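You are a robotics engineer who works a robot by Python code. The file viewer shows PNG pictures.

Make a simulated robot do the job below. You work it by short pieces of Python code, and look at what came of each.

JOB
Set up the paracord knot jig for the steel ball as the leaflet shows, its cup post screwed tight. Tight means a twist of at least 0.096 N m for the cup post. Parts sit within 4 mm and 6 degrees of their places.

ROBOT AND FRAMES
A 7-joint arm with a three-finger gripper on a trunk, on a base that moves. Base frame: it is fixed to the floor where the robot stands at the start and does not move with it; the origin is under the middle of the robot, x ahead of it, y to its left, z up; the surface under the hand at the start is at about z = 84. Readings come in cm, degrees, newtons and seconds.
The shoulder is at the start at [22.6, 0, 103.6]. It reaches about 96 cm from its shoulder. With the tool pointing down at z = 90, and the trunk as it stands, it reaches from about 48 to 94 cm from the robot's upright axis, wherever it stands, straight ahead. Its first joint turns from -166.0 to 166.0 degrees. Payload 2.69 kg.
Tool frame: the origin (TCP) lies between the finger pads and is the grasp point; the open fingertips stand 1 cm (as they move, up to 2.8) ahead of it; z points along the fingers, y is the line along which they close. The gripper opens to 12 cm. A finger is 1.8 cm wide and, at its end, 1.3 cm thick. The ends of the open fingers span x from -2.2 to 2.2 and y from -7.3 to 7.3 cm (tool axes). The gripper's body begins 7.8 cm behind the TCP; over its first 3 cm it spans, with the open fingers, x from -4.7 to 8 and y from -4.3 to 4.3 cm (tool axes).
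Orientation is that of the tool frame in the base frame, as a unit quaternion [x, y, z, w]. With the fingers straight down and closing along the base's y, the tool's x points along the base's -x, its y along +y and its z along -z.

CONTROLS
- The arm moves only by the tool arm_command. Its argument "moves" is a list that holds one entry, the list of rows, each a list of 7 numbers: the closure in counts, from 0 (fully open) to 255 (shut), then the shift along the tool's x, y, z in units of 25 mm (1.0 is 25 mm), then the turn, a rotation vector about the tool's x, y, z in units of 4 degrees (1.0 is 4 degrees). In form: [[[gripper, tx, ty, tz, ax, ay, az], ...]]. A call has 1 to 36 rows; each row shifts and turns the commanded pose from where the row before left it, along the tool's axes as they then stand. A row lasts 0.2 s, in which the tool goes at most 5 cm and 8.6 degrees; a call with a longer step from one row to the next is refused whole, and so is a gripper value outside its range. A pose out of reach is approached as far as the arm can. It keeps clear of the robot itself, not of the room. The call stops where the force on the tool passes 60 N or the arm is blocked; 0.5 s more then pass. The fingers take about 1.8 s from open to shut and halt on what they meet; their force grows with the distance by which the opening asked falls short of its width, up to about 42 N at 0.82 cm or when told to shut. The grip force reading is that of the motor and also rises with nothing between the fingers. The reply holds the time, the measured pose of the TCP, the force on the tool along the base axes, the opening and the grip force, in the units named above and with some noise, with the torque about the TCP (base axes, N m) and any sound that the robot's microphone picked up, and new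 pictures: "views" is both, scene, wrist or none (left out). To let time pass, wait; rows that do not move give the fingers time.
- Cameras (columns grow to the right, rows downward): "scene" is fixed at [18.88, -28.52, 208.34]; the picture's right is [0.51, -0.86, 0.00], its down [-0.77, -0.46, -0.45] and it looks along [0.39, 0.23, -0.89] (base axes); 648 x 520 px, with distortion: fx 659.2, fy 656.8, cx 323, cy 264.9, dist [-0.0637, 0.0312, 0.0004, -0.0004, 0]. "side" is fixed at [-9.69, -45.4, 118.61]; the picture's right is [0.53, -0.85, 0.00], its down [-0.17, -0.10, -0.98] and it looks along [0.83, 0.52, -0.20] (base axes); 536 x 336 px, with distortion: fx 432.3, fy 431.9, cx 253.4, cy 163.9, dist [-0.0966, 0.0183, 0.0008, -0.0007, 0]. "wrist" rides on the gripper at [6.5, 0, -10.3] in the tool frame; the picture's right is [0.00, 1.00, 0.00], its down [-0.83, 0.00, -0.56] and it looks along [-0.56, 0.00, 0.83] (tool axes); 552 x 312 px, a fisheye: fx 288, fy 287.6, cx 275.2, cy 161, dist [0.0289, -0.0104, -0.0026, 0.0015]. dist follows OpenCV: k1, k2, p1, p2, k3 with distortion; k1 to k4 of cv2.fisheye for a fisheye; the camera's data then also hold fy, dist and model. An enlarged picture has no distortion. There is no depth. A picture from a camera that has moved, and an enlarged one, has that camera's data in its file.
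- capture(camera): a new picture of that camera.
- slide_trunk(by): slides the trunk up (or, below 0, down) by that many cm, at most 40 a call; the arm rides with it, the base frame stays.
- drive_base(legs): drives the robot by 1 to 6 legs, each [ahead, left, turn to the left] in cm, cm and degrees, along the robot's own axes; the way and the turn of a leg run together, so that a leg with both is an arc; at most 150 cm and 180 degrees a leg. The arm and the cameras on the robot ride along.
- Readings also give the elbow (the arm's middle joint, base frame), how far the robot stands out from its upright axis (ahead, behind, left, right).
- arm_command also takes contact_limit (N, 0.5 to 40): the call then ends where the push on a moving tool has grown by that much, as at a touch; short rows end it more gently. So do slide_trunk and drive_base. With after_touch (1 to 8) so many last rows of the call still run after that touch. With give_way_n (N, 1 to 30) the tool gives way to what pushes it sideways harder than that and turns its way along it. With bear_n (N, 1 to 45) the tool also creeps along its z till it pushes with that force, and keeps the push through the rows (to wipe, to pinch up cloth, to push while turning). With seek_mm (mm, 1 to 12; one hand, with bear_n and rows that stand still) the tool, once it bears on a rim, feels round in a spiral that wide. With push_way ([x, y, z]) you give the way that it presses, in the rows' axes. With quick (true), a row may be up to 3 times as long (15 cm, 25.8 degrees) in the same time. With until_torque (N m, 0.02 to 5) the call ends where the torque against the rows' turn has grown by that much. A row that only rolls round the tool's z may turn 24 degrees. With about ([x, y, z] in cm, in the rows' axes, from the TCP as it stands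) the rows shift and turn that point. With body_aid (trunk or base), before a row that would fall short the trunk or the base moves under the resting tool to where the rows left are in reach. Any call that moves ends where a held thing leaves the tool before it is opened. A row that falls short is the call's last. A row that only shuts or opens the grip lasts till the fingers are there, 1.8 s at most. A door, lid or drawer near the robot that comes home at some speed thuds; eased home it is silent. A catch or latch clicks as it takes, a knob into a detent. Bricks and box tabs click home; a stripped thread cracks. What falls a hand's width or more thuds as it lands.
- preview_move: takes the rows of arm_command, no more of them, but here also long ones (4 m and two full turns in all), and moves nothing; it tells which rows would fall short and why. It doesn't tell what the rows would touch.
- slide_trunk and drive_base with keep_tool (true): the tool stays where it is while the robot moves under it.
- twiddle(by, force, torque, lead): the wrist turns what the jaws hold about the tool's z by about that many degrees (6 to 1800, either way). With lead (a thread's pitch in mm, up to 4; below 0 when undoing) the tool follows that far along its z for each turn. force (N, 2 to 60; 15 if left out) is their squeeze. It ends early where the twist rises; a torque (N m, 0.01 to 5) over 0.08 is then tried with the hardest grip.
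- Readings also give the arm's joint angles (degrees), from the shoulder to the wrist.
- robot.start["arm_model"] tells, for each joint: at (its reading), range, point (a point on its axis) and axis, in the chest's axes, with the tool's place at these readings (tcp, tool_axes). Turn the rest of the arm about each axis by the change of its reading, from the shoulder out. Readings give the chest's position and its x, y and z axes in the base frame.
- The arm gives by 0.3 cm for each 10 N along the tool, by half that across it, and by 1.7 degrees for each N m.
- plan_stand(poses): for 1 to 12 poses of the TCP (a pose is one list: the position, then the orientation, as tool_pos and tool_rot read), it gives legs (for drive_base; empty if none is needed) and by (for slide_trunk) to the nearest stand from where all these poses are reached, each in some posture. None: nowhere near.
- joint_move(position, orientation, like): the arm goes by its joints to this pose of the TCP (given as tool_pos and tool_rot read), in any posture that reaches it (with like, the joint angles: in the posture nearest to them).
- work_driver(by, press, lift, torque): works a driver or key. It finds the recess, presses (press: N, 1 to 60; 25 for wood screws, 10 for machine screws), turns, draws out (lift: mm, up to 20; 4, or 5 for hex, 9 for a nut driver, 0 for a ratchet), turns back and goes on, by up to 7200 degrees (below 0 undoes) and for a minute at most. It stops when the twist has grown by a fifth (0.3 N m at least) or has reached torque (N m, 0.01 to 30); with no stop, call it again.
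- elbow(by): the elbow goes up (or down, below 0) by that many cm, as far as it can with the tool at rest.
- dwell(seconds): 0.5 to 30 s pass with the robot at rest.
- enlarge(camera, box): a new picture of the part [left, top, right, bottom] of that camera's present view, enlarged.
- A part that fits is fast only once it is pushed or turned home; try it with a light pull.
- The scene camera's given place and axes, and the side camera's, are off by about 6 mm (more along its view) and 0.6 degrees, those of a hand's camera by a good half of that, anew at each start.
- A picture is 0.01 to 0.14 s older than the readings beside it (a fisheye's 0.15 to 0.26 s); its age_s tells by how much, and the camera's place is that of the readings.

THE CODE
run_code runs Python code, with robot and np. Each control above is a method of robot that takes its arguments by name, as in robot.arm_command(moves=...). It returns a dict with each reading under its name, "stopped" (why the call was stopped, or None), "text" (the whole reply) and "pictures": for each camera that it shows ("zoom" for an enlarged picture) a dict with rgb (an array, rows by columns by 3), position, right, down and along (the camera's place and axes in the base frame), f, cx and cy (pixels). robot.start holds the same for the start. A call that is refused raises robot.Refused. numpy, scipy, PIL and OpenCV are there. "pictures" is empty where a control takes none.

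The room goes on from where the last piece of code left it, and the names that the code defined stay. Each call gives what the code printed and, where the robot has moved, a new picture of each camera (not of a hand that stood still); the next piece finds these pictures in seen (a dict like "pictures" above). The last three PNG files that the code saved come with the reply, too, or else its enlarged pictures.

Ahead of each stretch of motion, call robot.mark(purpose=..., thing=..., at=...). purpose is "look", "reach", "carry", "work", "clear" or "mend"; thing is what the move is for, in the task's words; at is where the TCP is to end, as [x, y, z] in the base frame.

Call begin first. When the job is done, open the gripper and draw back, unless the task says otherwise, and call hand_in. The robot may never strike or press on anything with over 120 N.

Request:
begin()

```text
The code runs in /workdir/runs/start0.
t: 0.0
tool_pos: [42.21, -24.73, 112.29]
tool_rot: [-0.001, 1.0, -0.001, 0.001]
wrist_force: [-0.4, 0.0, -0.5]
moment: [0.01, 0.0, 0.01]
finger_gap: 11.99
grip_force: 0.0
joint angles: [-19.8, 119.3, 52.2, 113.9, 46.1, 106.9, 68.8]
elbow: [52.31, 7.72, 123.19]
trunk travel left (down, up): [-61.3, 0.0]
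robot x, y, heading: [0.2, 0.19, -0.0]
stands out: [59.7, 30.6, 30.6, 32.9]
chest position: [12.6, 0.05, 103.49]
chest axes: [[1.0, 0.0, 0.0], [0.0, 1.0, 0.0], [0.0, 0.0, 1.0]]
at 0 s; pictures: scene, wrist, side
```

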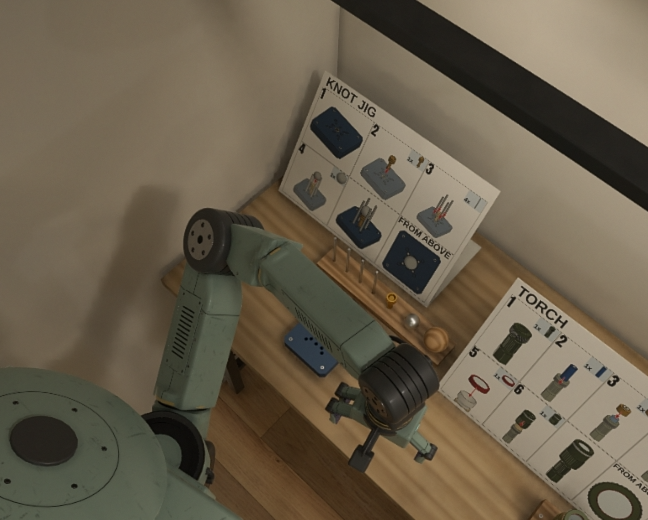

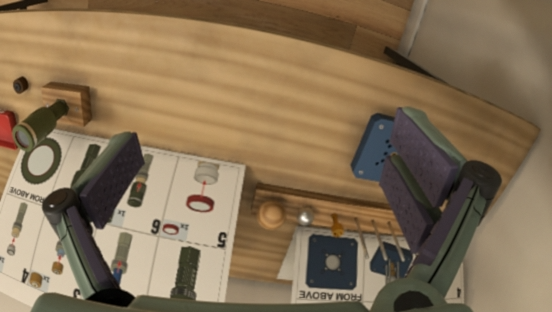

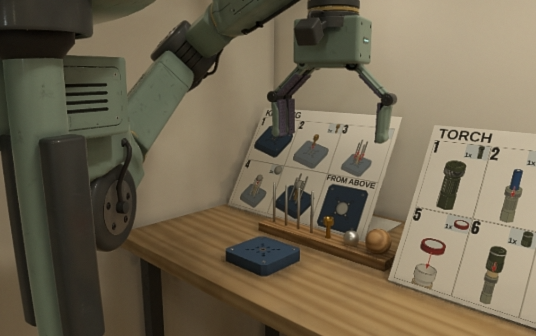

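```python
from PIL import Image
import cv2
print(robot.start.keys())
print(robot.start['arm_model'])
def sv(p,name):
    Image.fromarray(p['rgb']).save(name)
r=robot.enlarge(camera='scene',box=[270,60,510,310]); z=r['pictures']['zoom']; print({k:v for k,v in z.items() if k!='rgb'}, z['rgb'].shape); sv(z,'a.png')
r=robot.enlarge(camera='scene',box=[270,230,470,390]); z=r['pictures']['zoom']; sv(z,'b.png')
r=robot.enlarge(camera='side',box=[215,170,405,290]); z=r['pictures']['zoom']; sv(z,'c.png')
print(r['text'])
```

```text
dict_keys(['stopped', 'text', 't', 'tool_pos', 'tool_rot', 'wrist_force', 'moment', 'finger_gap', 'grip_force', 'joint angles', 'elbow', 'trunk travel left (down, up)', 'robot x, y, heading', 'stands out', 'chest position', 'chest axes', 'pictures', 'arm_model'])
{'at': [-19.83, 119.27, 52.2, 113.95, 46.08, 106.87, 68.83], 'range': [[-164.0, 164.0], [-66.0, 124.0], [-147.0, 147.0], [2.0, 147.0], [-164.0, 164.0], [-115.0, 115.0], [-172.0, 172.0]], 'point': [[10.0, 0.0, 10.0], [10.0, 0.0, 0.0], [18.86, 3.2, 5.28], [39.49, 7.67, 19.49], [38.14, -2.86, 25.17], [29.67, -24.71, 32.28], [29.67, -24.71, 25.28]], 'axis': [[0.0, 0.0, -1.0], [0.3393, -0.9407, 0.0], [0.8206, 0.296, 0.4889], [0.5714, -0.4455, -0.6892], [-0.3457, -0.8923, 0.2902], [0.9325, -0.3612, 0.0], [0.0, 0.0, -1.0]], 'slides': [False, False, False, False, False, False, False], 'tcp': [29.67, -24.71, 8.74], 'tool_axes': [[-1.0, 0.0, 0.0], [0.0, 1.0, 0.0], [0.0, 0.0, -1.0]]}
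{'position': array([ 18.88, -28.52, 208.34]), 'right': array([ 0.513 , -0.8584,  0.    ]), 'down': array([-0.765 , -0.4571, -0.4537]), 'along': array([ 0.3894,  0.2327, -0.8912]), 'f': 1351.3, 'cx': 184.7, 'cy': 426.3, 'age_s': 0.08} (520, 648, 3)
2.71 times; it has an f, cx and cy of its own
at 0 s; pictures: a.png, b.png, c.png
```

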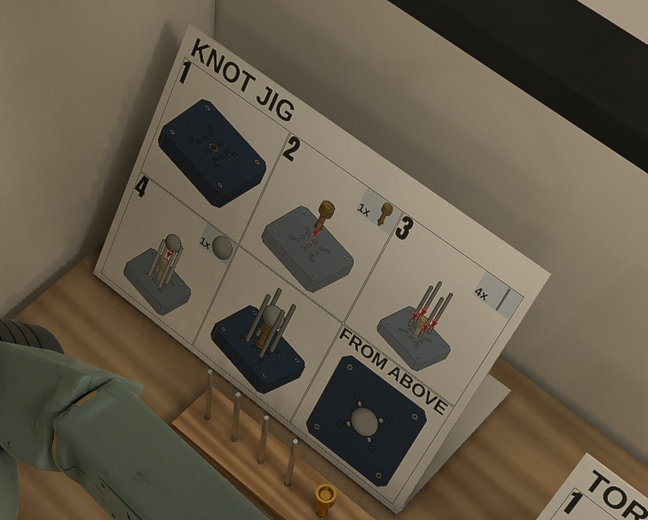

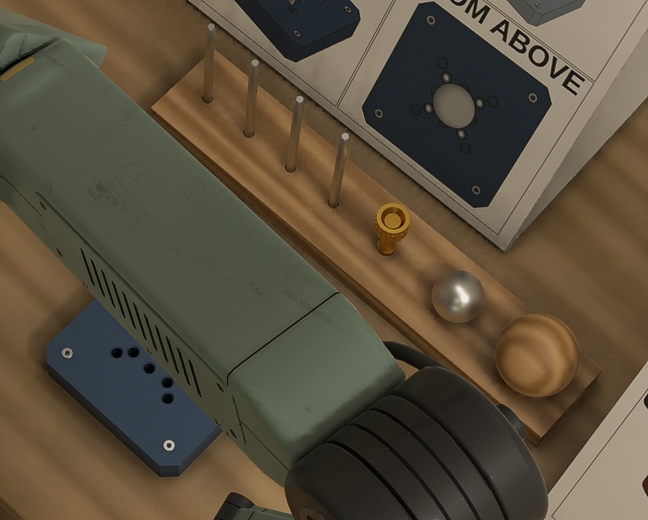

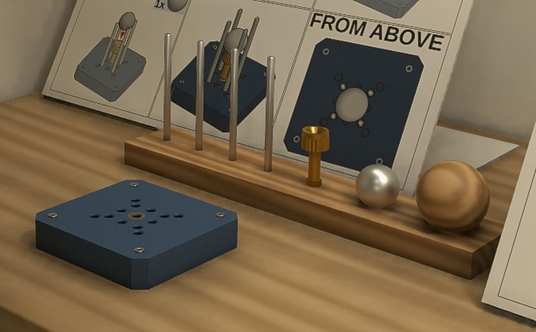

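```python
Z={}
def zoom(cam,box,name):
    r=robot.enlarge(camera=cam,box=box); z=r['pictures']['zoom']; Z[name]=z; sv(z,name+'.png'); print(name,r['text'],z['f'],z['cx'],z['cy']); return z
zoom('scene',[372,222,458,302],'top')
zoom('scene',[410,180,496,250],'s3')
zoom('scene',[285,155,393,255],'s4')
```

```text
top 6.45 times; it has an f, cx and cy of its own 4253.7 -271.2 278.8
s3 7.35 times; it has an f, cx and cy of its own 4842.5 -635.2 629.4
s4 5.16 times; it has an f, cx and cy of its own 3404.4 240.8 571.0
at 0 s; pictures: top.png, s3.png, s4.png
```

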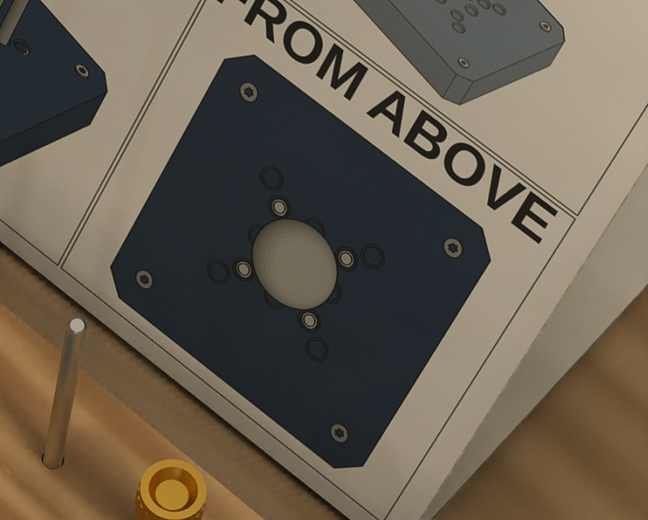

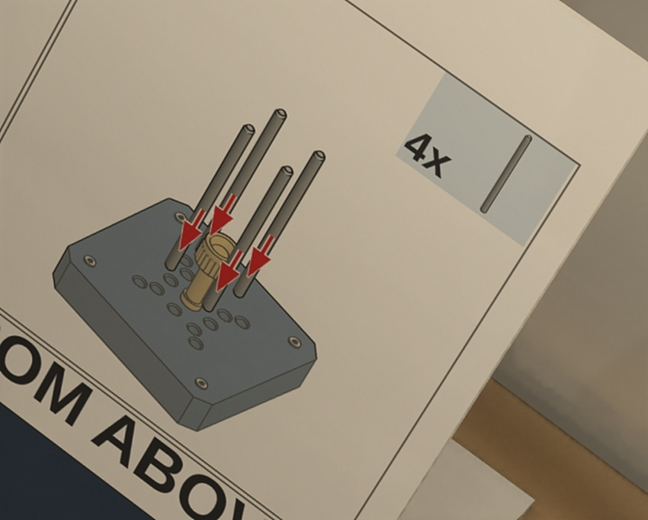

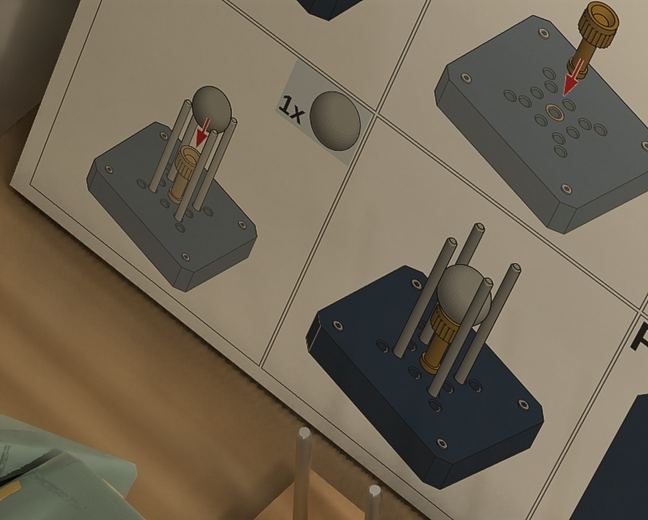

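```python
zoom('side',[218,228,308,284],'sbase')
zoom('side',[300,178,390,234],'stop')
zoom('side',[310,205,400,261],'spost')
```

```text
sbase 5.82 times; it has an f, cx and cy of its own 2517.3 211.3 -374.3
stop 5.83 times; it has an f, cx and cy of its own 2521.3 -271.5 -82.5
spost 5.77 times; it has an f, cx and cy of its own 2493.7 -325.6 -238.0
at 0 s; pictures: sbase.png, stop.png, spost.png
```

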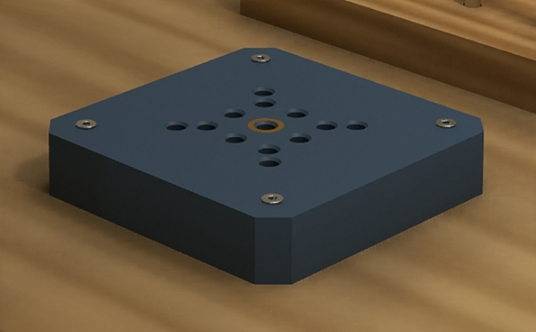

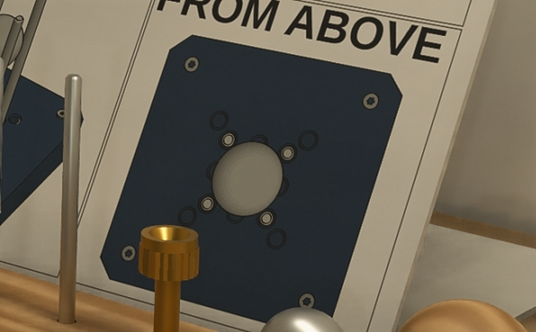

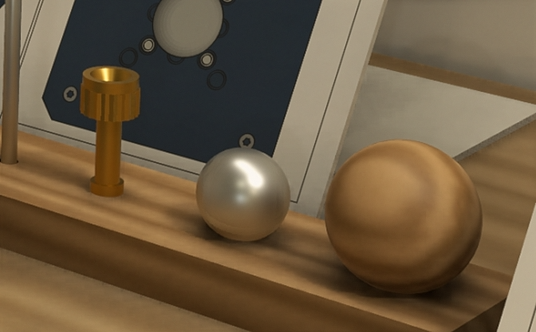

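```python
zoom('scene',[270,310,378,396],'cbase')
zoom('scene',[310,225,418,311],'cpins')
zoom('scene',[365,280,473,366],'cballs')
```

```text
cbase 5.98 times; it has an f, cx and cy of its own 3943.9 317.6 -270.3
cpins 5.99 times; it has an f, cx and cy of its own 3950.0 77.8 241.1
cballs 5.96 times; it has an f, cx and cy of its own 3928.6 -250.6 -89.4
at 0 s; pictures: cbase.png, cpins.png, cballs.png
```

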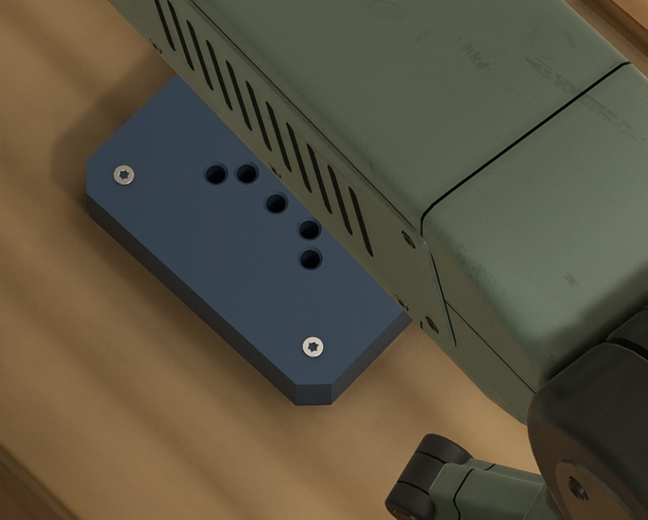

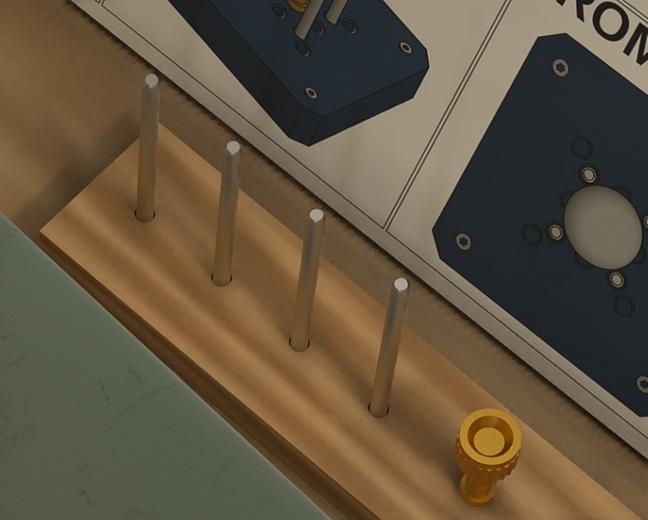

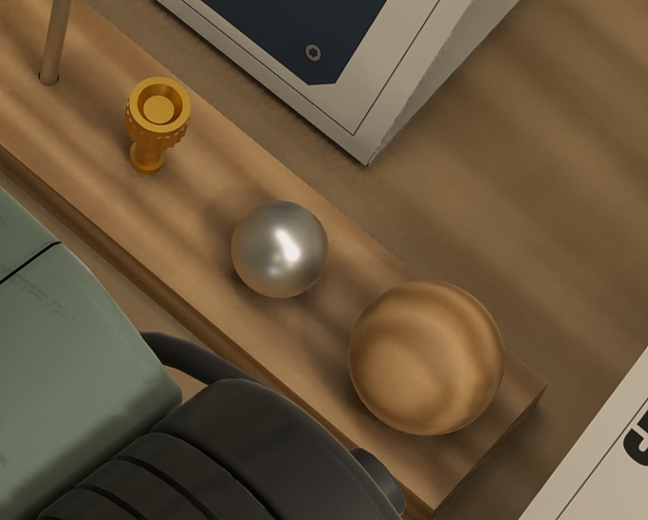

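```python
zoom('side',[255,175,345,245],'spins')
zoom('wrist',[250,170,420,270],'w1')
zoom('wrist',[330,100,430,190],'w2')
print({k:v for k,v in Z['w1'].items() if k!='rgb'})
print({k:v for k,v in Z['w2'].items() if k!='rgb'})
print({k:v for k,v in robot.start['pictures']['wrist'].items() if k!='rgb'})
```

```text
spins 4.70 times; it has an f, cx and cy of its own 2029.9 47.3 -52.1
w1 2.88 times; it has an f, cx and cy of its own 828.6 75.7 83.4
w2 4.70 times; it has an f, cx and cy of its own 1354.8 -261.1 360.8
{'position': array([ 35.78, -24.59, 122.39]), 'right': array([-5.e-03,  1.e+00,  3.e-04]), 'down': array([0.8308, 0.0041, 0.5565]), 'along': array([ 0.5565,  0.003 , -0.8308]), 'f': 828.6, 'cx': 75.7, 'cy': 83.4, 'age_s': 0.235}
{'position': array([ 35.78, -24.59, 122.39]), 'right': array([-5.e-03,  1.e+00,  3.e-04]), 'down': array([0.8308, 0.0041, 0.5565]), 'along': array([ 0.5565,  0.003 , -0.8308]), 'f': 1354.8, 'cx': -261.1, 'cy': 360.8, 'age_s': 0.235}
{'position': array([ 35.78, -24.59, 122.39]), 'right': array([-5.e-03,  1.e+00,  3.e-04]), 'down': array([0.8308, 0.0041, 0.5565]), 'along': array([ 0.5565,  0.003 , -0.8308]), 'f': 288.0, 'cx': 275.2, 'cy': 161.0, 'fy': 287.6, 'dist': array([ 0.0289, -0.0104, -0.0026,  0.0015]), 'model': 'fisheye', 'age_s': 0.235}
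at 0 s; pictures: spins.png, w1.png, w2.png
```

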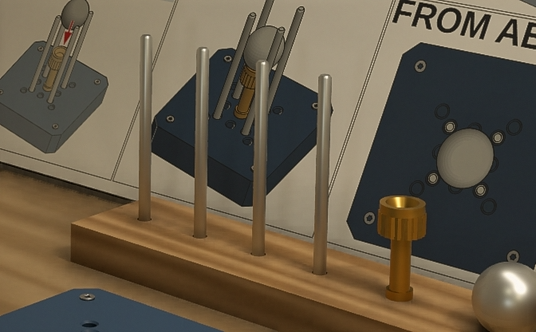

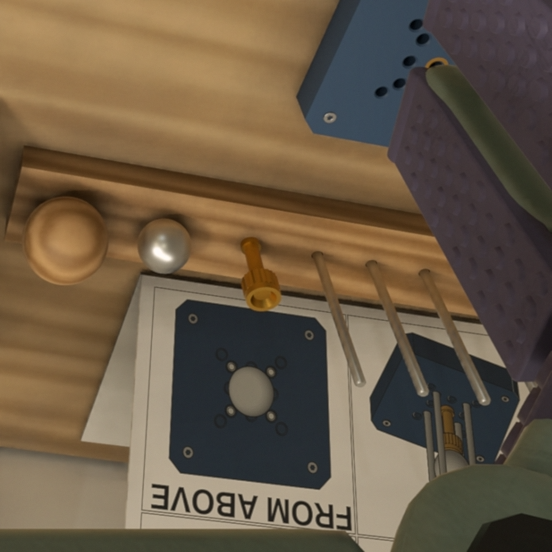

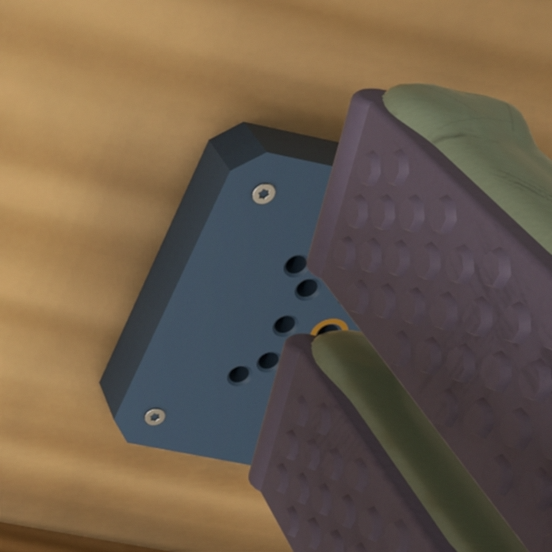

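```python
from scipy.spatial.transform import Rotation as R
from scipy.optimize import least_squares
def ray(z,u,v):
    d=z['along']+z['right']*(u-z['cx'])/z['f']+z['down']*(v-z['cy'])/z['f']
    return np.array(z['position'],float), d/np.linalg.norm(d)
def tri(obs):
    A=np.zeros((3,3));b=np.zeros(3)
    for n,u,v in obs:
        o,d=ray(Z[n],u,v);M=np.eye(3)-np.outer(d,d);A+=M;b+=M@o
    p=np.linalg.solve(A,b)
    e=[np.linalg.norm(np.cross(p-ray(Z[n],u,v)[0],ray(Z[n],u,v)[1])) for n,u,v in obs]
    return p,np.round(e,2)
OBS={
'scrNL':[('cbase',123.5,175),('sbase',85.5,124)],
'scrNR':[('cbase',312.5,347),('sbase',272,198.5),('w2',263,194)],
'scrFR':[('sbase',445.5,123),('w2',154.5,416.5),('w1',330,118)],
'hNLo':[('cbase',215.5,174),('sbase',176.5,126)],
'hNL':[('cbase',246.5,173.5),('sbase',206,125.5)],
'hN':[('cbase',276,203.5),('sbase',235.5,138)],
'hNR':[('cbase',309.5,229.5),('sbase',268,150),('w2',306.5,288)],
'hNRo':[('cbase',310.5,259),('sbase',269.5,162),('w2',295.5,264.5)],
'hR':[('sbase',299.5,138),('w2',284.5,325)],
'hFR':[('sbase',326,125.5),('w2',268,361)],
'hFRo':[('sbase',356.5,125),('w2',238.5,375)],
'ctr':[('sbase',266,126),('w2',329,332)],
'p1t':[('cpins',151.5,78.5),('spins',146.5,35.5)],
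'p2t':[('cpins',233.5,146.5),('spins',202.5,48),('w1',485,401)],
'p3t':[('cpins',317,214.5),('spins',262.5,61),('w1',424,393)],
'p4t':[('cpins',401,284),('spins',324.5,75),('w1',360.5,383)],
'p1b':[('cpins',145,215),('spins',144,219)],
'p2b':[('cpins',221.5,279),('spins',199.5,236),('w1',425,273)],
'p3b':[('cpins',299,344),('spins',258.5,254),('w1',372,265)],
'p4b':[('cpins',379,409),('spins',319.5,273),('w1',318,256)],
'postt':[('cpins',490,436.5),('spins',402.5,201.5),('w1',263,298),('spost',111,73.5),('cballs',159.5,104.5)],
'ball':[('cballs',279.5,249),('spost',243,194.5),('w1',164,245.5)],
'wball':[('cballs',426.5,358),('spost',404,216),('w1',66,240)],
}
for k,o in OBS.items(): print(k,*[np.round(x,2) for x in tri(o)])
def camof(n): return 'scene' if n[0]=='c' else 'side' if n[0]=='s' else 'wrist'
def proj(z,p,dp=np.zeros(3),dr=np.zeros(3)):
    Rc=np.array([z['right'],z['down'],z['along']])
    q=Rc@(p-z['position'])-dp
    q=R.from_rotvec(np.radians(dr)).apply(q)
    return np.array([z['cx']+z['f']*q[0]/q[2], z['cy']+z['f']*q[1]/q[2]])
CAMS=['scene','side','wrist']
def ba(OBS,verbose=True):
    keys=list(OBS)
    x0=np.concatenate([np.zeros(18)]+[tri(OBS[k])[0] for k in keys])
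    def res(x):
        r=[]
        for i,c in enumerate(CAMS):
            s=0.55 if c=='wrist' else 1
            r+=list(x[6*i:6*i+3]/(np.array([.35,.35,.6])*s))+list(x[6*i+3:6*i+6]/(.35*s))
        for j,k in enumerate(keys):
            p=x[18+3*j:21+3*j]
            for n,u,v in OBS[k]:
                i=CAMS.index(camof(n))
                r+=list((proj(Z[n],p,x[6*i:6*i+3],x[6*i+3:6*i+6])-[u,v])/1.0)
        return np.array(r)
    s=least_squares(res,x0)
    P={k:s.x[18+3*j:21+3*j] for j,k in enumerate(keys)}
    if verbose:
        print('cost',s.cost,len(s.fun)); print(np.round(s.x[:18].reshape(3,6),2))
        for k in keys: print(k,np.round(P[k],2))
    return P,s
P,s=ba(OBS)
```

```text
scrNL [55.31  0.29 85.46] [0.37 0.37]
scrNR [53.82 -8.21 85.4 ] [0.7  0.05 0.67]
scrFR [ 62.99 -10.09  85.02] [0.33 0.16 0.17]
hNLo [56.91 -2.3  85.39] [0.38 0.38]
hNL [57.43 -3.16 85.41] [0.36 0.36]
hN [57.03 -4.55 85.42] [0.37 0.37]
hNR [57.21 -6.06 85.29] [0.68 0.06 0.64]
hNRo [56.35 -6.62 85.31] [0.69 0.06 0.64]
hR [59.27 -6.4  84.97] [0.24 0.24]
hFR [60.69 -6.63 84.96] [0.24 0.24]
hFRo [61.24 -7.5  84.98] [0.24 0.24]
ctr [59.55 -4.9  84.97] [0.21 0.21]
p1t [75.23  1.91 94.47] [0.35 0.35]
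p2t [74.54 -1.86 94.59] [0.58 0.12 0.53]
p3t [73.7  -5.44 94.67] [0.56 0.16 0.52]
p4t [72.85 -8.99 94.7 ] [0.54 0.15 0.52]
p1b [75.02  1.85 85.07] [0.37 0.37]
p2b [74.45 -1.88 85.21] [0.65 0.19 0.61]
p3b [73.63 -5.45 85.27] [0.66 0.23 0.64]
p4b [72.85 -8.99 85.27] [0.62 0.23 0.63]
postt [ 71.74 -13.28  89.72] [0.48 0.21 0.67 0.21 0.47]
ball [ 70.56 -18.85  86.77] [0.57 0.25 0.59]
wball [ 69.21 -24.74  87.7 ] [0.51 0.29 0.54]
cost 11.256891496808324 140
[[ 0.08  0.08 -0.04 -0.25 -0.39  0.2 ]
 [ 0.36  0.16 -0.06 -0.13  0.06  0.08]
 [ 0.13  0.   -0.19 -0.23  0.06 -0.12]]
scrNL [5.612e+01 4.000e-02 8.524e+01]
scrNR [54.26 -8.38 85.27]
scrFR [ 62.71 -10.21  85.21]
hNLo [57.76 -2.55 85.16]
hNL [58.29 -3.41 85.18]
hN [57.89 -4.8  85.19]
hNR [57.68 -6.2  85.15]
hNRo [56.81 -6.77 85.18]
hR [59.04 -6.61 85.18]
hFR [60.45 -6.84 85.17]
hFRo [61.01 -7.71 85.19]
ctr [59.31 -5.12 85.19]
p1t [76.1   1.7  94.39]
p2t [75.26 -1.89 94.39]
p3t [74.46 -5.48 94.43]
p4t [73.65 -9.04 94.43]
p1b [75.97  1.64 84.9 ]
p2b [75.16 -1.93 84.93]
p3b [74.37 -5.51 84.95]
p4b [73.63 -9.06 84.92]
postt [ 72.64 -13.42  89.43]
ball [ 71.45 -18.97  86.32]
wball [ 70.12 -24.94  87.22]
at 0 s; pictures: none, as the robot has not moved
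```

```python
np.set_printoptions(suppress=True,precision=3,linewidth=150)
def depth(n,p): return float(np.dot(p-Z[n]['position'],Z[n]['along']))
print('ball d',97/Z['cballs']['f']*depth('cballs',P['ball']), 95/Z['spost']['f']*depth('spost',P['ball']))
print('post head d',63/Z['cballs']['f']*depth('cballs',P['postt']))
print('pin d',18/Z['cpins']['f']*depth('cpins',P['p4b']))
zoom('side',[255,60,405,150],'sgrip')
zoom('scene',[320,375,445,475],'cgrip')
zoom('wrist',[340,90,520,312],'wgrip')
```

```text
ball d 3.245339817727851 3.339408460479891
post head d 2.0913587460051097
pin d 0.619028571697264
sgrip 3.51 times; it has an f, cx and cy of its own 1516.0 -5.8 376.2
cgrip 5.10 times; it has an f, cx and cy of its own 3362.1 17.8 -564.5
wgrip 1.71 times; it has an f, cx and cy of its own 493.2 -95.3 163.5
at 0 s; pictures: sgrip.png, cgrip.png, wgrip.png
```

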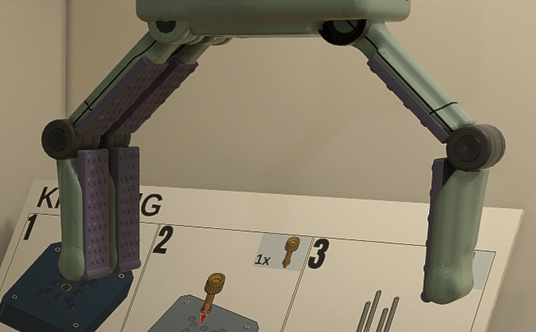

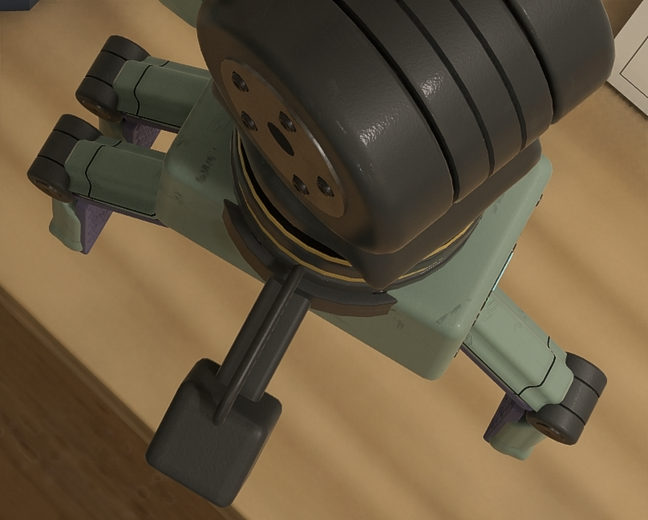

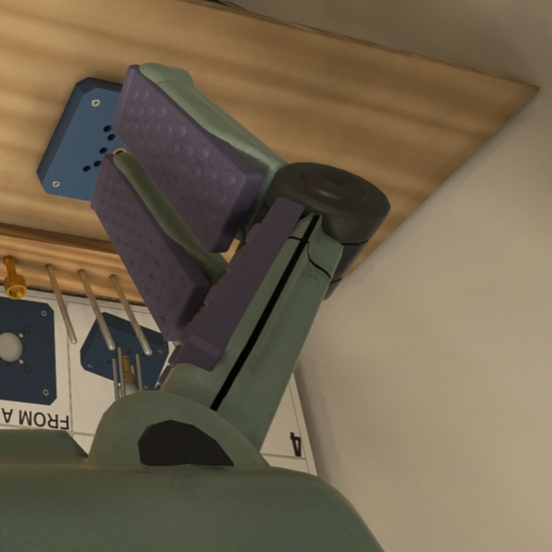

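```python
r=robot.capture(camera='wrist'); print(r.keys()); print(r['text'])
r=robot.enlarge(camera='wrist',box=[250,170,420,270]); print(r.keys()); print(r['pictures']['zoom']['position'],r['pictures']['zoom']['along'])
def onplane(z,u,v,p0,n):
    o,d=ray(z,u,v); return o+d*np.dot(np.array(p0)-o,n)/np.dot(d,n)
T0=np.array(robot.start['tool_pos']);R0=R.from_quat(robot.start['tool_rot'])
for nm,u,v in [('w2',355,92),('w2',307,268),('w2',287,337),('w2',249,478),('wgrip',258,178),('wgrip',215,252),('wgrip',172,342)]:
    p=onplane(Z[nm],u,v,T0+R0.apply([0,6,0]),R0.apply([0,1,0])); print(nm,R0.inv().apply(p-T0))
print('leaflet corner',onplane(Z['cballs'],368,163,[0,0,83],[0,0,1]),'post',onplane(Z['cballs'],159.5,104.5,[0,0,89.43],[0,0,1]))
def Rdown(yaw): return R.from_euler('z',yaw,degrees=True)*R.from_quat([0,1,0,0])
def rows_from(poses,p0,r0,grips):
    rows=[];p=np.array(p0,float);r=r0
    for (q,rq),g in zip(poses,grips):
        t=r.inv().apply(q-p)/2.5; a=np.degrees((r.inv()*rq).as_rotvec())/4
        rows.append([float(g)]+[float(x) for x in t]+[float(x) for x in a]); p=q;r=rq
    return rows
def rounded(pts,rad):
    pts=[np.array(p,float) for p in pts]; out=[pts[0]]
    for i in range(1,len(pts)-1):
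        a,b,c=pts[i-1:i+2]; la=np.linalg.norm(b-a); lc=np.linalg.norm(c-b)
        ra=min(rad,la*(1 if i==1 else .5)); rc=min(rad,lc*(1 if i==len(pts)-2 else .5))
        s=b+(a-b)/la*ra; e=b+(c-b)/lc*rc
        for t in np.linspace(0,1,15): out.append((1-t)**2*s+2*t*(1-t)*b+t*t*e)
    out.append(pts[-1]); return np.array(out)
def plan(p0,r0,way,r1,g0,g1,vmax=3.0,wmax=7.5,rad=3.0,nmin=3,gspan=(0,1)):
    C=rounded([p0]+list(way),rad); s=np.r_[0,np.cumsum(np.linalg.norm(np.diff(C,axis=0),axis=1))]; L=s[-1]
    rv=(r0.inv()*r1).as_rotvec(); ang=np.degrees(np.linalg.norm(rv))
    n=int(max(nmin,np.ceil(1.5*L/vmax),np.ceil(1.5*ang/wmax))); assert n<=36,n
    t=np.arange(1,n+1)/n; u=3*t**2-2*t**3
    poses=[(np.array([np.interp(x*L,s,C[:,k]) for k in range(3)]), r0*R.from_rotvec(rv*x)) for x in u]
    gs=[round(g0+(g1-g0)*np.clip((x-gspan[0])/(gspan[1]-gspan[0]),0,1)) for x in t]
    return rows_from(poses,p0,r0,gs)
YAW=77.5
rows=plan(T0,R0,[[72.6,-13.4,101]],Rdown(YAW),0,165)
print(len(rows)); r=robot.preview_move(moves=[rows]); print(r['text'])
```

```text
dict_keys(['stopped', 'text', 'taken', 'pictures'])
taken
dict_keys(['stopped', 'text', '2.88 times; it has an f, cx and cy of its own', 'pictures'])
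[ 35.78 -24.59 122.39] [ 0.556  0.003 -0.831]
w2 [1.434 6.    1.94 ]
w2 [-0.482  6.     1.946]
w2 [-1.34   6.     1.974]
w2 [-3.247  6.     1.972]
wgrip [ 1.706  6.    -3.48 ]
wgrip [-0.1    6.    -3.338]
wgrip [-2.771  6.    -3.345]
leaflet corner [ 76.219 -19.236  83.   ] post [ 71.619 -12.832  89.43 ]
18
every row is in reach
at 0 s; pictures: scene, wrist, side, 021_zoom.png
```

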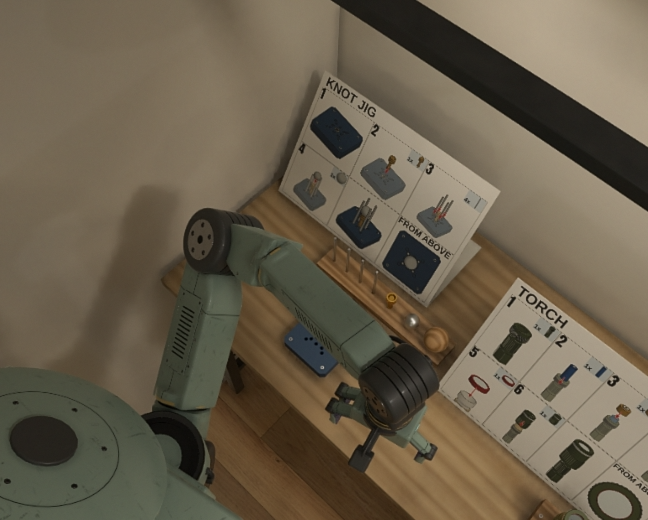

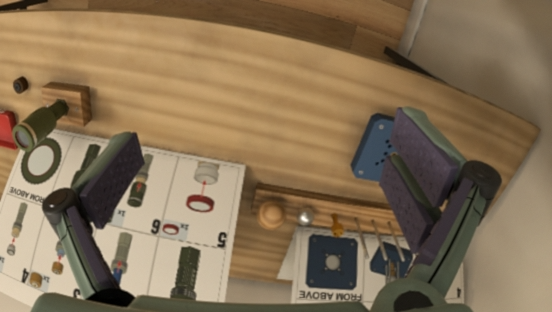

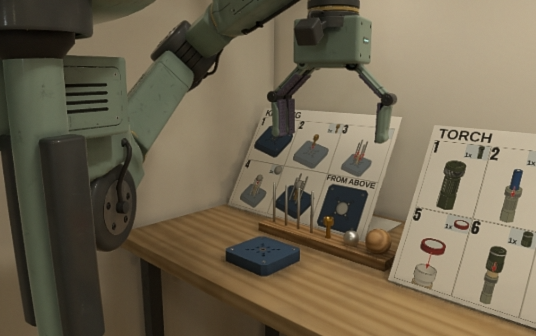

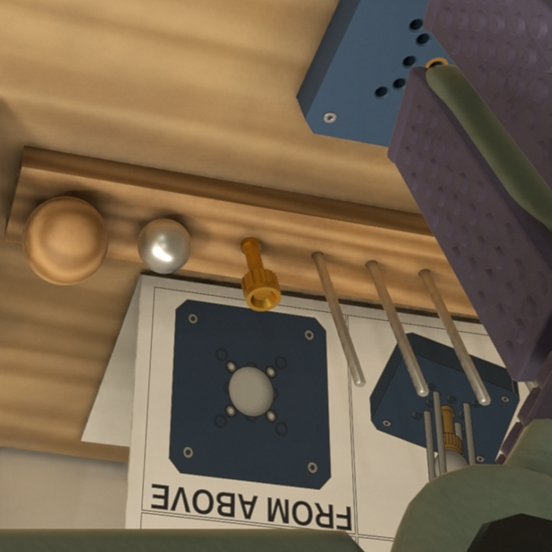

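```python
ST=dict(p=T0,r=R0,g=0)
def zoom(cam,box,name,save=True):
    r=robot.enlarge(camera=cam,box=[float(b) for b in box]); z=r['pictures']['zoom']; z['cam']=cam; z['tp']=ST['p'].copy(); z['tr']=ST['r']; Z[name]=z
    if save: sv(z,name+'.png')
    return z
for n in Z:
    Z[n].setdefault('tp',T0); Z[n].setdefault('tr',R0)
zoom('wrist',[70,110,170,210],'wL0')
def upd(r,show=True):
    ST['p']=np.array(r['tool_pos'],float); ST['r']=R.from_quat(r['tool_rot']); ST['last']=r
    if show: print(r['text'])
    return r
def go(way,r1=None,g=None,show=True,extra=(),p0=None,r0=None,kw={},**k):
    g=ST['g'] if g is None else g
    rows=plan(ST['p'] if p0 is None else p0,ST['r'] if r0 is None else r0,way,r1 if r1 is not None else ST['r'],ST['g'],g,**k)+list(extra)
    r=robot.arm_command(moves=[rows],**kw); ST['g']=rows[-1][0]; ST['cp']=np.array(way[-1],float); ST['cr']=r1
    return upd(r,show)
robot.mark(purpose='reach',thing='cup post',at=[72.6,-13.4,90.8])
r=go([[70.5,-14.2,103.5],[72.6,-13.4,99]],Rdown(YAW),g=170,rad=6,vmax=3.5)
```

```text
t: 3.6
tool_pos: [72.68, -13.57, 98.99]
tool_rot: [-0.625, 0.781, 0.0, -0.003]
wrist_force: [0.5, 0.1, -0.3]
moment: [0.01, -0.01, -0.02]
finger_gap: 4.04
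grip_force: 0.0
joint angles: [-34.1, 110.7, 81.7, 91.6, 68.7, 97.1, 42.1]
elbow: [52.32, 15.9, 116.83]
joints allow a turn about the tool's z of: [130.0, -220.0]
trunk travel left (down, up): [-61.3, 0.0]
robot x, y, heading: [0.2, 0.19, -0.0]
stands out: [77.7, 30.6, 30.6, 30.6]
chest position: [12.6, 0.05, 103.47]
chest axes: [[1.0, 0.0, -0.0001], [0.0, 1.0, 0.0], [0.0001, 0.0, 1.0]]
at 4 s; pictures: scene, wrist, side, wL0.png
```

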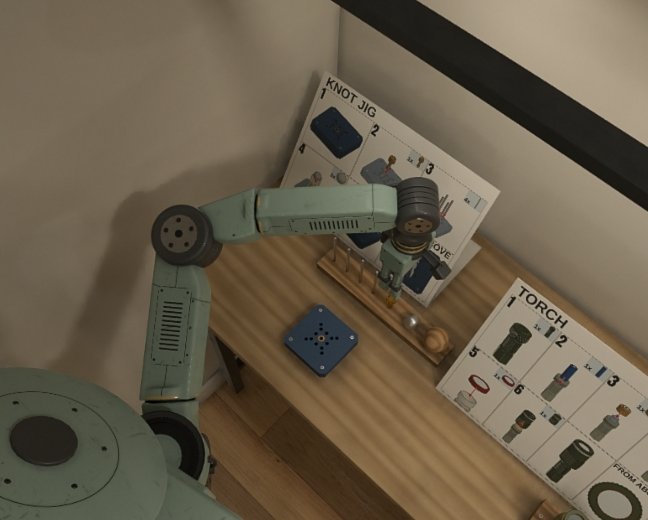

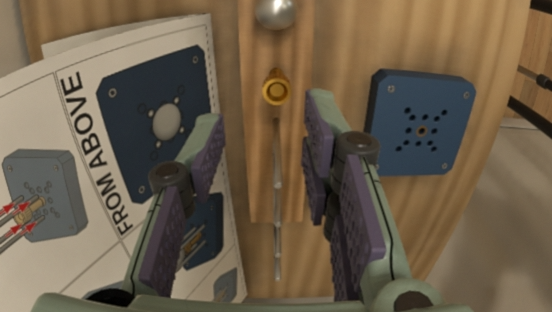

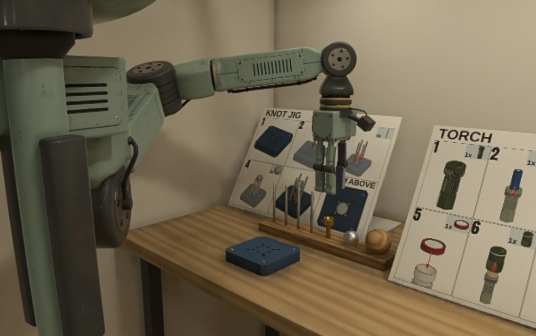

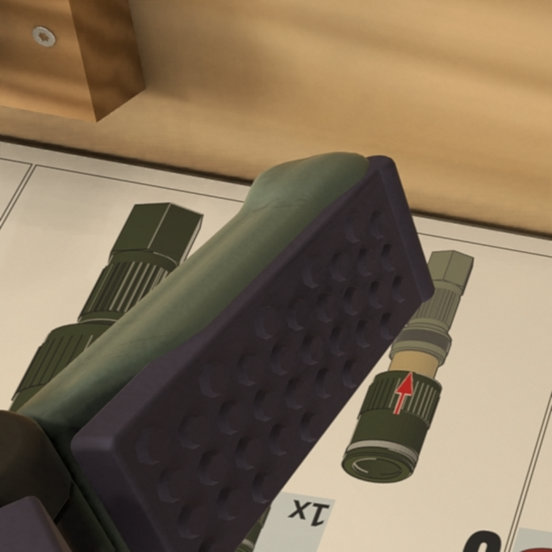

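```python
zoom('wrist',[365,65,480,180],'wbase1')
zoom('wrist',[205,60,345,200],'wpost1')
zoom('wrist',[215,165,340,290],'wpins1')
```

```text
at 4 s; pictures: wbase1.png, wpost1.png, wpins1.png
```

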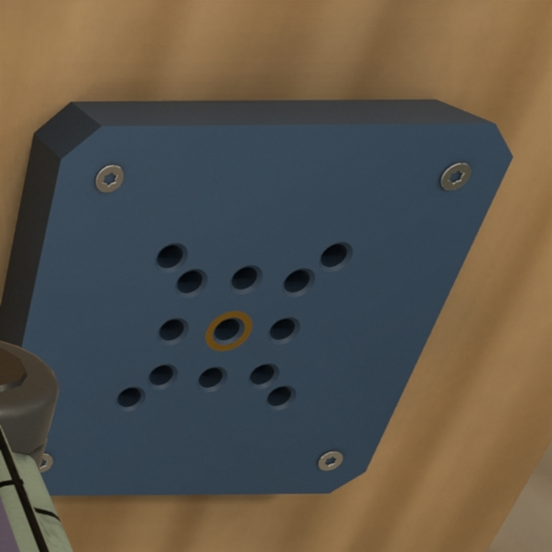

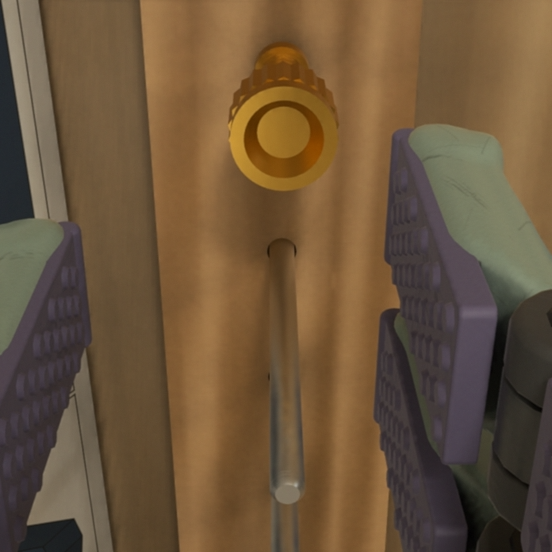

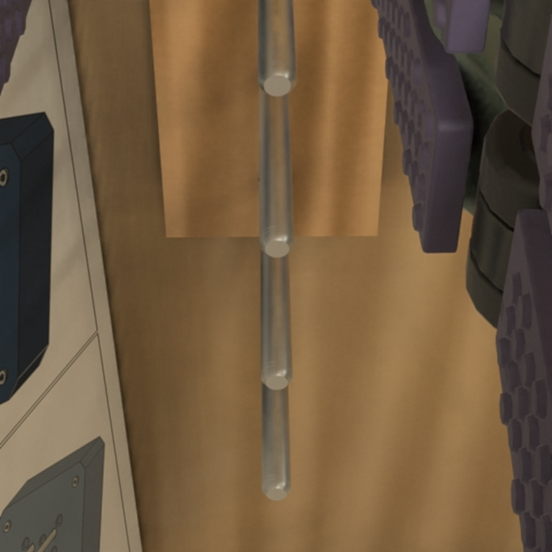

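```python
zoom('scene',[268,298,376,384],'cbase1')
zoom('side',[285,160,385,240],'sgrip1')
zoom('scene',[350,245,458,331],'cgrip1')
```

```text
at 4 s; pictures: cbase1.png, sgrip1.png, cgrip1.png
```

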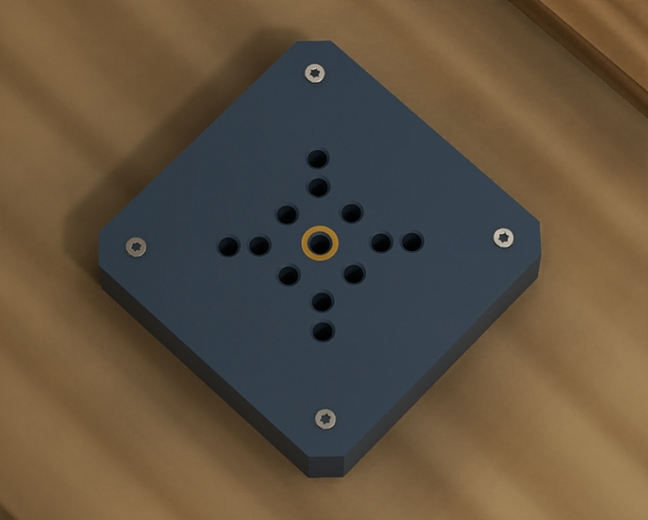

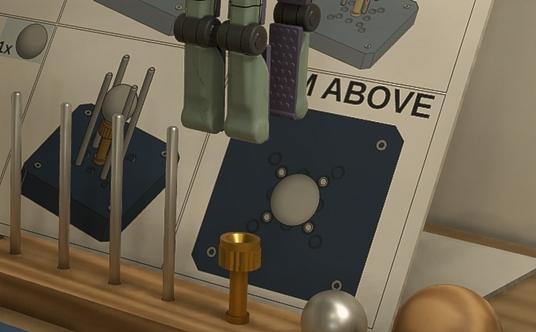

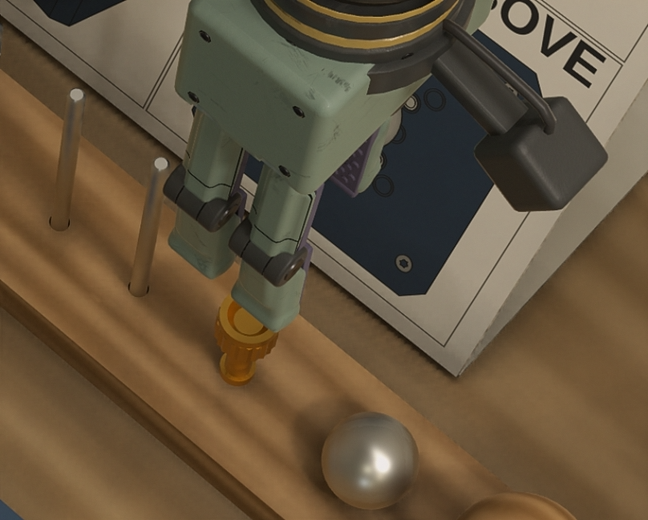

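```python
O2=[]
for k,o in OBS.items():
    for n,u,v in o: O2.append((k,n,u,v,1.2))
for k,u,v in [('scrNL',135.5,246.5),('scrNR',325.5,419),('scrFR',503.5,238),('scrFL',314.5,73.5),('ctr',320,243),('hNLo',228.5,245.5),('hNL',259.5,245),('hN',288.5,275),('hNR',322,301),('hNRo',323,331),('hR',353.5,273),('hFR',381,242),('hFRo',412,241),('hF',352,212.5),('hFL',318,186.5),('hFLo',317.5,158),('hL',287,214)]: O2.append((k,'cbase1',u,v,1))
for k,u,v in [('scrFL',260,58.5),('hFLo',264,92),('hFL',264.5,103),('hL',234,113.5),('hF',297,113.5)]: O2.append((k,'sbase',u,v,1))
for k,u,v in [('scrFR',109.5,178.5),('scrNR',456,176.5),('scrNL',330.5,460.5),('ctr',229,330.5),('hFRo',171.5,256.5),('hFR',191.5,282),('hR',246,278.5),('hNR',299,281.5),('hNRo',336,255.5),('hF',173.5,330),('hN',285,329.5),('hFL',163,376),('hFLo',131,398),('hL',212.5,378.5),('hNL',264,375.5),('hNLo',281,397)]: O2.append((k,'wbase1',u,v,1))
O2+=[('postt','wpost1',284,138.5,1),('p4b','wpost1',281.5,252,1.5),('p4t','wpost1',287.5,493,1),('p4t','wpins1',277.5,84.5,1),('p3t','wpins1',277,248,1),('p2t','wpins1',276.5,382,1),('p1t','wpins1',276.5,493.5,1)]
# finger corners: (name,view,u,v,x,side,gap)
FC=[('w2',355,92,2.2,1,12),('w2',307,268,.4,1,12),('w2',287,337,-.4,1,12),('w2',249,478,-2.2,1,12),('wL0',391,158,.9,-1,12),('wL0',434,293,-.9,-1,12),
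('wpost1',391,133,2.2,1,4.02),('wpost1',385,260,.4,1,4.02),('wpost1',381,314,-.4,1,4.02),('wpost1',374,418,-2.2,1,4.02),('wpost1',81,226,.9,-1,4.02),('wpost1',91,343,-.9,-1,4.02)]
HT=[]  # held features: (key,view,u,v,sig), key -> a point in the tool frame
ANG=dict(F=0,FL=45,L=90,NL=135,N=180,NR=225,R=270,FR=315)
def cam_of(n): return Z[n].get('cam',camof(n))
def pk(z): return tuple(np.round(z['tp'],3))
def ba2(verbose=True):
    par={}
    for c in CAMS: par[c]=np.zeros(6)
    par['base']=np.array([59.3,-5.1,85.2,-12.3,1.5,2,3,6.1,0.05]); par['fd']=np.array([0.05,0.03])
    for k,n,u,v,s in O2:
        if k in P and not (k[0]=='h' or k[:3] in('scr','ctr')): par[k]=P[k].copy()
        if cam_of(n)=='wrist': par[pk(Z[n])]=np.zeros(6)
    for k,n,u,v,s in HT:
        par[k]=np.array([0,0,5.]); par[pk(Z[n])]=np.zeros(6)
    for f in FC:
        par[('tip',f[5])]=np.array([2.0]); par[pk(Z[f[0]])]=np.zeros(6)
    keys=list(par); idx={}; i=0
    for k in keys: idx[k]=slice(i,i+len(par[k])); i+=len(par[k])
    x0=np.concatenate([par[k] for k in keys])
    def pt(X,k):
        b=X['base']
        if k=='ctr': return b[:3]
        if k[:3]=='scr': a=ANG[k[3:]];r=b[7];dz=b[8]
        elif k[0]=='h':
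            nm=k[1:].rstrip('o'); a=ANG[nm]; r=b[6] if k[-1]=='o' else b[5] if len(nm)==2 else b[4]; dz=0
        else: return X[k]
        a=np.radians(a+b[3]); return b[:3]+[r*np.cos(a),r*np.sin(a),dz]
    def res(x):
        X={k:x[idx[k]] for k in keys}; r=[]
        for c in CAMS:
            s=.6 if c=='wrist' else 1
            r+=list(X[c]/(np.array([.5,.5,.8,.5,.5,.5])*s))
        for k in keys:
            if isinstance(k,tuple) and len(k)==3: r+=list(X[k]/np.array([.05,.05,.05,.12,.12,.12]))
        r+=[(X[('tip',12)][0]-1.0)/.08]+list((X['fd']-[.04,.03])/.05)
        for k,n,u,v,s in O2: r+=list((pw(Z[n],pt(X,k),X)-[u,v])/s)
        for n,u,v,fx,sd,g in FC:
            cx=0 if sd<0 else 1.3*np.sign(fx)
            q=np.array([fx-np.sign(fx-cx)*X['fd'][1],sd*(g/2+X['fd'][0]),X[('tip',g)][0]])
            r+=list((ptl(Z[n],q,X)-[u,v])/2.5)
        for k,n,u,v,s in HT: r+=list((ptl(Z[n],X[k],X)-[u,v])/s)
        return np.array(r)
    s=least_squares(res,x0,loss='soft_l1',f_scale=2)
    X={k:s.x[idx[k]] for k in keys}; W={k:pt(X,k) for k in set(o[0] for o in O2)}
    if verbose:
        print('cost',s.cost,len(s.fun),'max',np.abs(s.fun).max())
        for k in keys: print(k,X[k])
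    return X,W
def true_pose(z,X):
    e=X.get(pk(z),np.zeros(6)); return z['tp']+e[:3], R.from_rotvec(np.radians(e[3:]))*z['tr']
def pw(z,p,X):
    c=z.get('cam')
    if c=='wrist':
        tp,tr=true_pose(z,X); p=z['tp']+z['tr'].apply(tr.inv().apply(p-tp))
    return proj(z,p,X[c][:3],X[c][3:])
def ptl(z,q,X):
    tp,tr=true_pose(z,X); return pw(z,tp+tr.apply(q),X)
for n in Z: Z[n].setdefault('cam',camof(n))
X,W=ba2()
for n in ['w1','wpost1']:
    z=Z[n]; print(z['tr'].inv().apply(z['position']-z['tp']),z['tr'].inv().apply(z['along']),z['tr'].inv().apply(z['right']))
```

```text
cost 77.61362016862893 269 max 6.810726049951813
scene [-0.128  0.225  0.515 -0.273 -0.284  0.453]
side [ 0.414  0.291  0.224 -0.437  0.365  0.133]
wrist [ 0.446 -0.273 -0.288  0.087 -0.044 -0.059]
base [ 59.018  -4.882  85.663 -12.161   1.512   2.009   3.025   6.039   0.091]
fd [-0.014  0.021]
(np.float64(42.21), np.float64(-24.73), np.float64(112.29)) [-0.001  0.009  0.026  0.03  -0.031  0.047]
p1t [75.433  1.909 94.94 ]
p2t [74.661 -1.644 94.937]
p3t [73.889 -5.2   94.949]
p4t [73.123 -8.725 94.917]
p1b [75.35   1.856 85.532]
p2b [74.581 -1.686 85.55 ]
p3b [73.82  -5.226 85.543]
p4b [73.137 -8.734 85.487]
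postt [ 72.18  -13.082  89.924]
ball [ 71.016 -18.578  86.836]
wball [ 69.742 -24.5    87.702]
(np.float64(72.68), np.float64(-13.57), np.float64(98.99)) [-0.    -0.006 -0.02  -0.015  0.08  -0.087]
('tip', 12) [0.973]
('tip', 4.02) [2.385]
[  6.41    0.133 -10.113] [-0.555  0.004  0.832] [ 0.003  1.    -0.002]
[  6.337  -0.073 -10.221] [-0.558  0.002  0.83 ] [0.006 1.    0.002]
at 4 s; pictures: none, as the robot has not moved
```

```python
al=np.array([-.557,0,.8305]);al/=np.linalg.norm(al)
MR=np.array([[0,1,0],np.cross(al,[0,1,0]),al]); MP=np.array([6.5,0,-10.3]); print(MR)
def pic_pose(z):
    Rc=np.array([z['right'],z['down'],z['along']]); r=R.from_matrix(Rc.T@MR); return z['position']-r.apply(MP), r
def mean_pose(z):
    if 'mp' not in z:
        if z['cam']=='wrist':
            p,r=pic_pose(z); MPOSE[pk(z)]=((p+z['tp'])/2, R.from_rotvec((r*z['tr'].inv()).as_rotvec()/2)*z['tr'])
        z['mp']=MPOSE.get(pk(z),(z['tp'],z['tr']))
    return z['mp']
MPOSE={}
for n in Z:
    if Z[n]['cam']=='wrist': mean_pose(Z[n])
def true_pose(z,X):
    p,r=mean_pose(z); e=X.get(pk(z),np.zeros(6)); return p+e[:3], R.from_rotvec(np.radians(e[3:]))*r
def ptool(z,q,X):
    c=R.from_rotvec(np.radians(X['wrist'][3:])).apply(MR@(q-MP)-X['wrist'][:3])
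    return np.array([z['cx']+z['f']*c[0]/c[2], z['cy']+z['f']*c[1]/c[2]])
def pw(z,p,X):
    c=z['cam']
    if c=='wrist':
        tp,tr=true_pose(z,X); return ptool(z,tr.inv().apply(p-tp),X)
    return proj(z,p,X[c][:3],X[c][3:])
def pk(z): return tuple(float(a) for a in np.round(z['tp'],3))
X,W=ba2()
def eul(r): return np.degrees((r*Rdown(YAW).inv()).as_rotvec())
z=Z['wpost1']; print(pic_pose(z)[0],eul(pic_pose(z)[1]),z['tp'],eul(z['tr']))
tp,tr=true_pose(z,X); print(tp,eul(tr),'post in tool',tr.inv().apply(W['postt']-tp))
for k,n,u,v,s in O2:
    e=pw(Z[n],W[k],X)-[u,v]
    if np.abs(e).max()>1.8: print(k,n,e)
for n,u,v,fx,sd,g in FC: print(n,fx,ptool(Z[n],np.array([fx,sd*g/2,X[('tip',g)][0]]),X)-[u,v])
print(robot.preview_move(moves=[[[170,0,0,1,0,0,0]]]))
```

```text
[[ 0.     1.     0.   ]
 [-0.831  0.    -0.557]
 [-0.557  0.     0.831]]
cost 21.9630003900908 269 max 1.8255116546864578
scene [-0.15   0.253  0.782 -0.209 -0.293  0.479]
side [ 0.429  0.275  0.307 -0.389  0.377  0.156]
wrist [ 0.548 -0.303 -0.212 -0.015 -0.14   0.091]
base [ 58.879  -4.97   85.688 -12.149   1.508   2.003   3.016   6.021   0.093]
fd [0.022 0.009]
(42.21, -24.73, 112.29) [-0.006 -0.014  0.011 -0.026  0.018 -0.018]
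p1t [75.256  1.815 94.919]
p2t [74.488 -1.726 94.919]
p3t [73.718 -5.273 94.937]
p4t [72.955 -8.789 94.909]
p1b [75.163  1.754 85.544]
p2b [74.398 -1.778 85.562]
p3b [73.64  -5.309 85.559]
p4b [72.96  -8.808 85.506]
postt [ 72.011 -13.139  89.936]
ball [ 70.852 -18.623  86.862]
wball [ 69.585 -24.529  87.731]
(72.68, -13.57, 98.99) [ 0.005  0.017 -0.005  0.035  0.06  -0.087]
('tip', 12) [0.977]
('tip', 4.02) [2.736]
[ 72.768 -13.412  98.916] [-0.178  0.169  0.17 ] [ 72.68 -13.57  98.99] [-0.215  0.268 -0.162]
[ 72.729 -13.474  98.948] [-0.161  0.279 -0.082] post in tool [-0.205  0.736  9.015]
w2 2.2 [-2.733 -1.994]
w2 0.4 [-2.562 -1.146]
w2 -0.4 [-1.529 -0.017]
w2 -2.2 [-1.925  0.952]
wL0 0.9 [2.418 1.477]
wL0 -0.9 [2.752 1.179]
wpost1 2.2 [-0.081 -1.951]
wpost1 0.4 [-2.38   0.721]
wpost1 -0.4 [-1.709 -1.252]
wpost1 -2.2 [-1.518  1.144]
wpost1 0.9 [-0.517 -0.061]
wpost1 -0.9 [2.106 0.227]
{'stopped': None, 'text': 'every row is in reach', 'every row is in reach': '', 'pictures': {}}
at 4 s; pictures: scene, wrist, side
```

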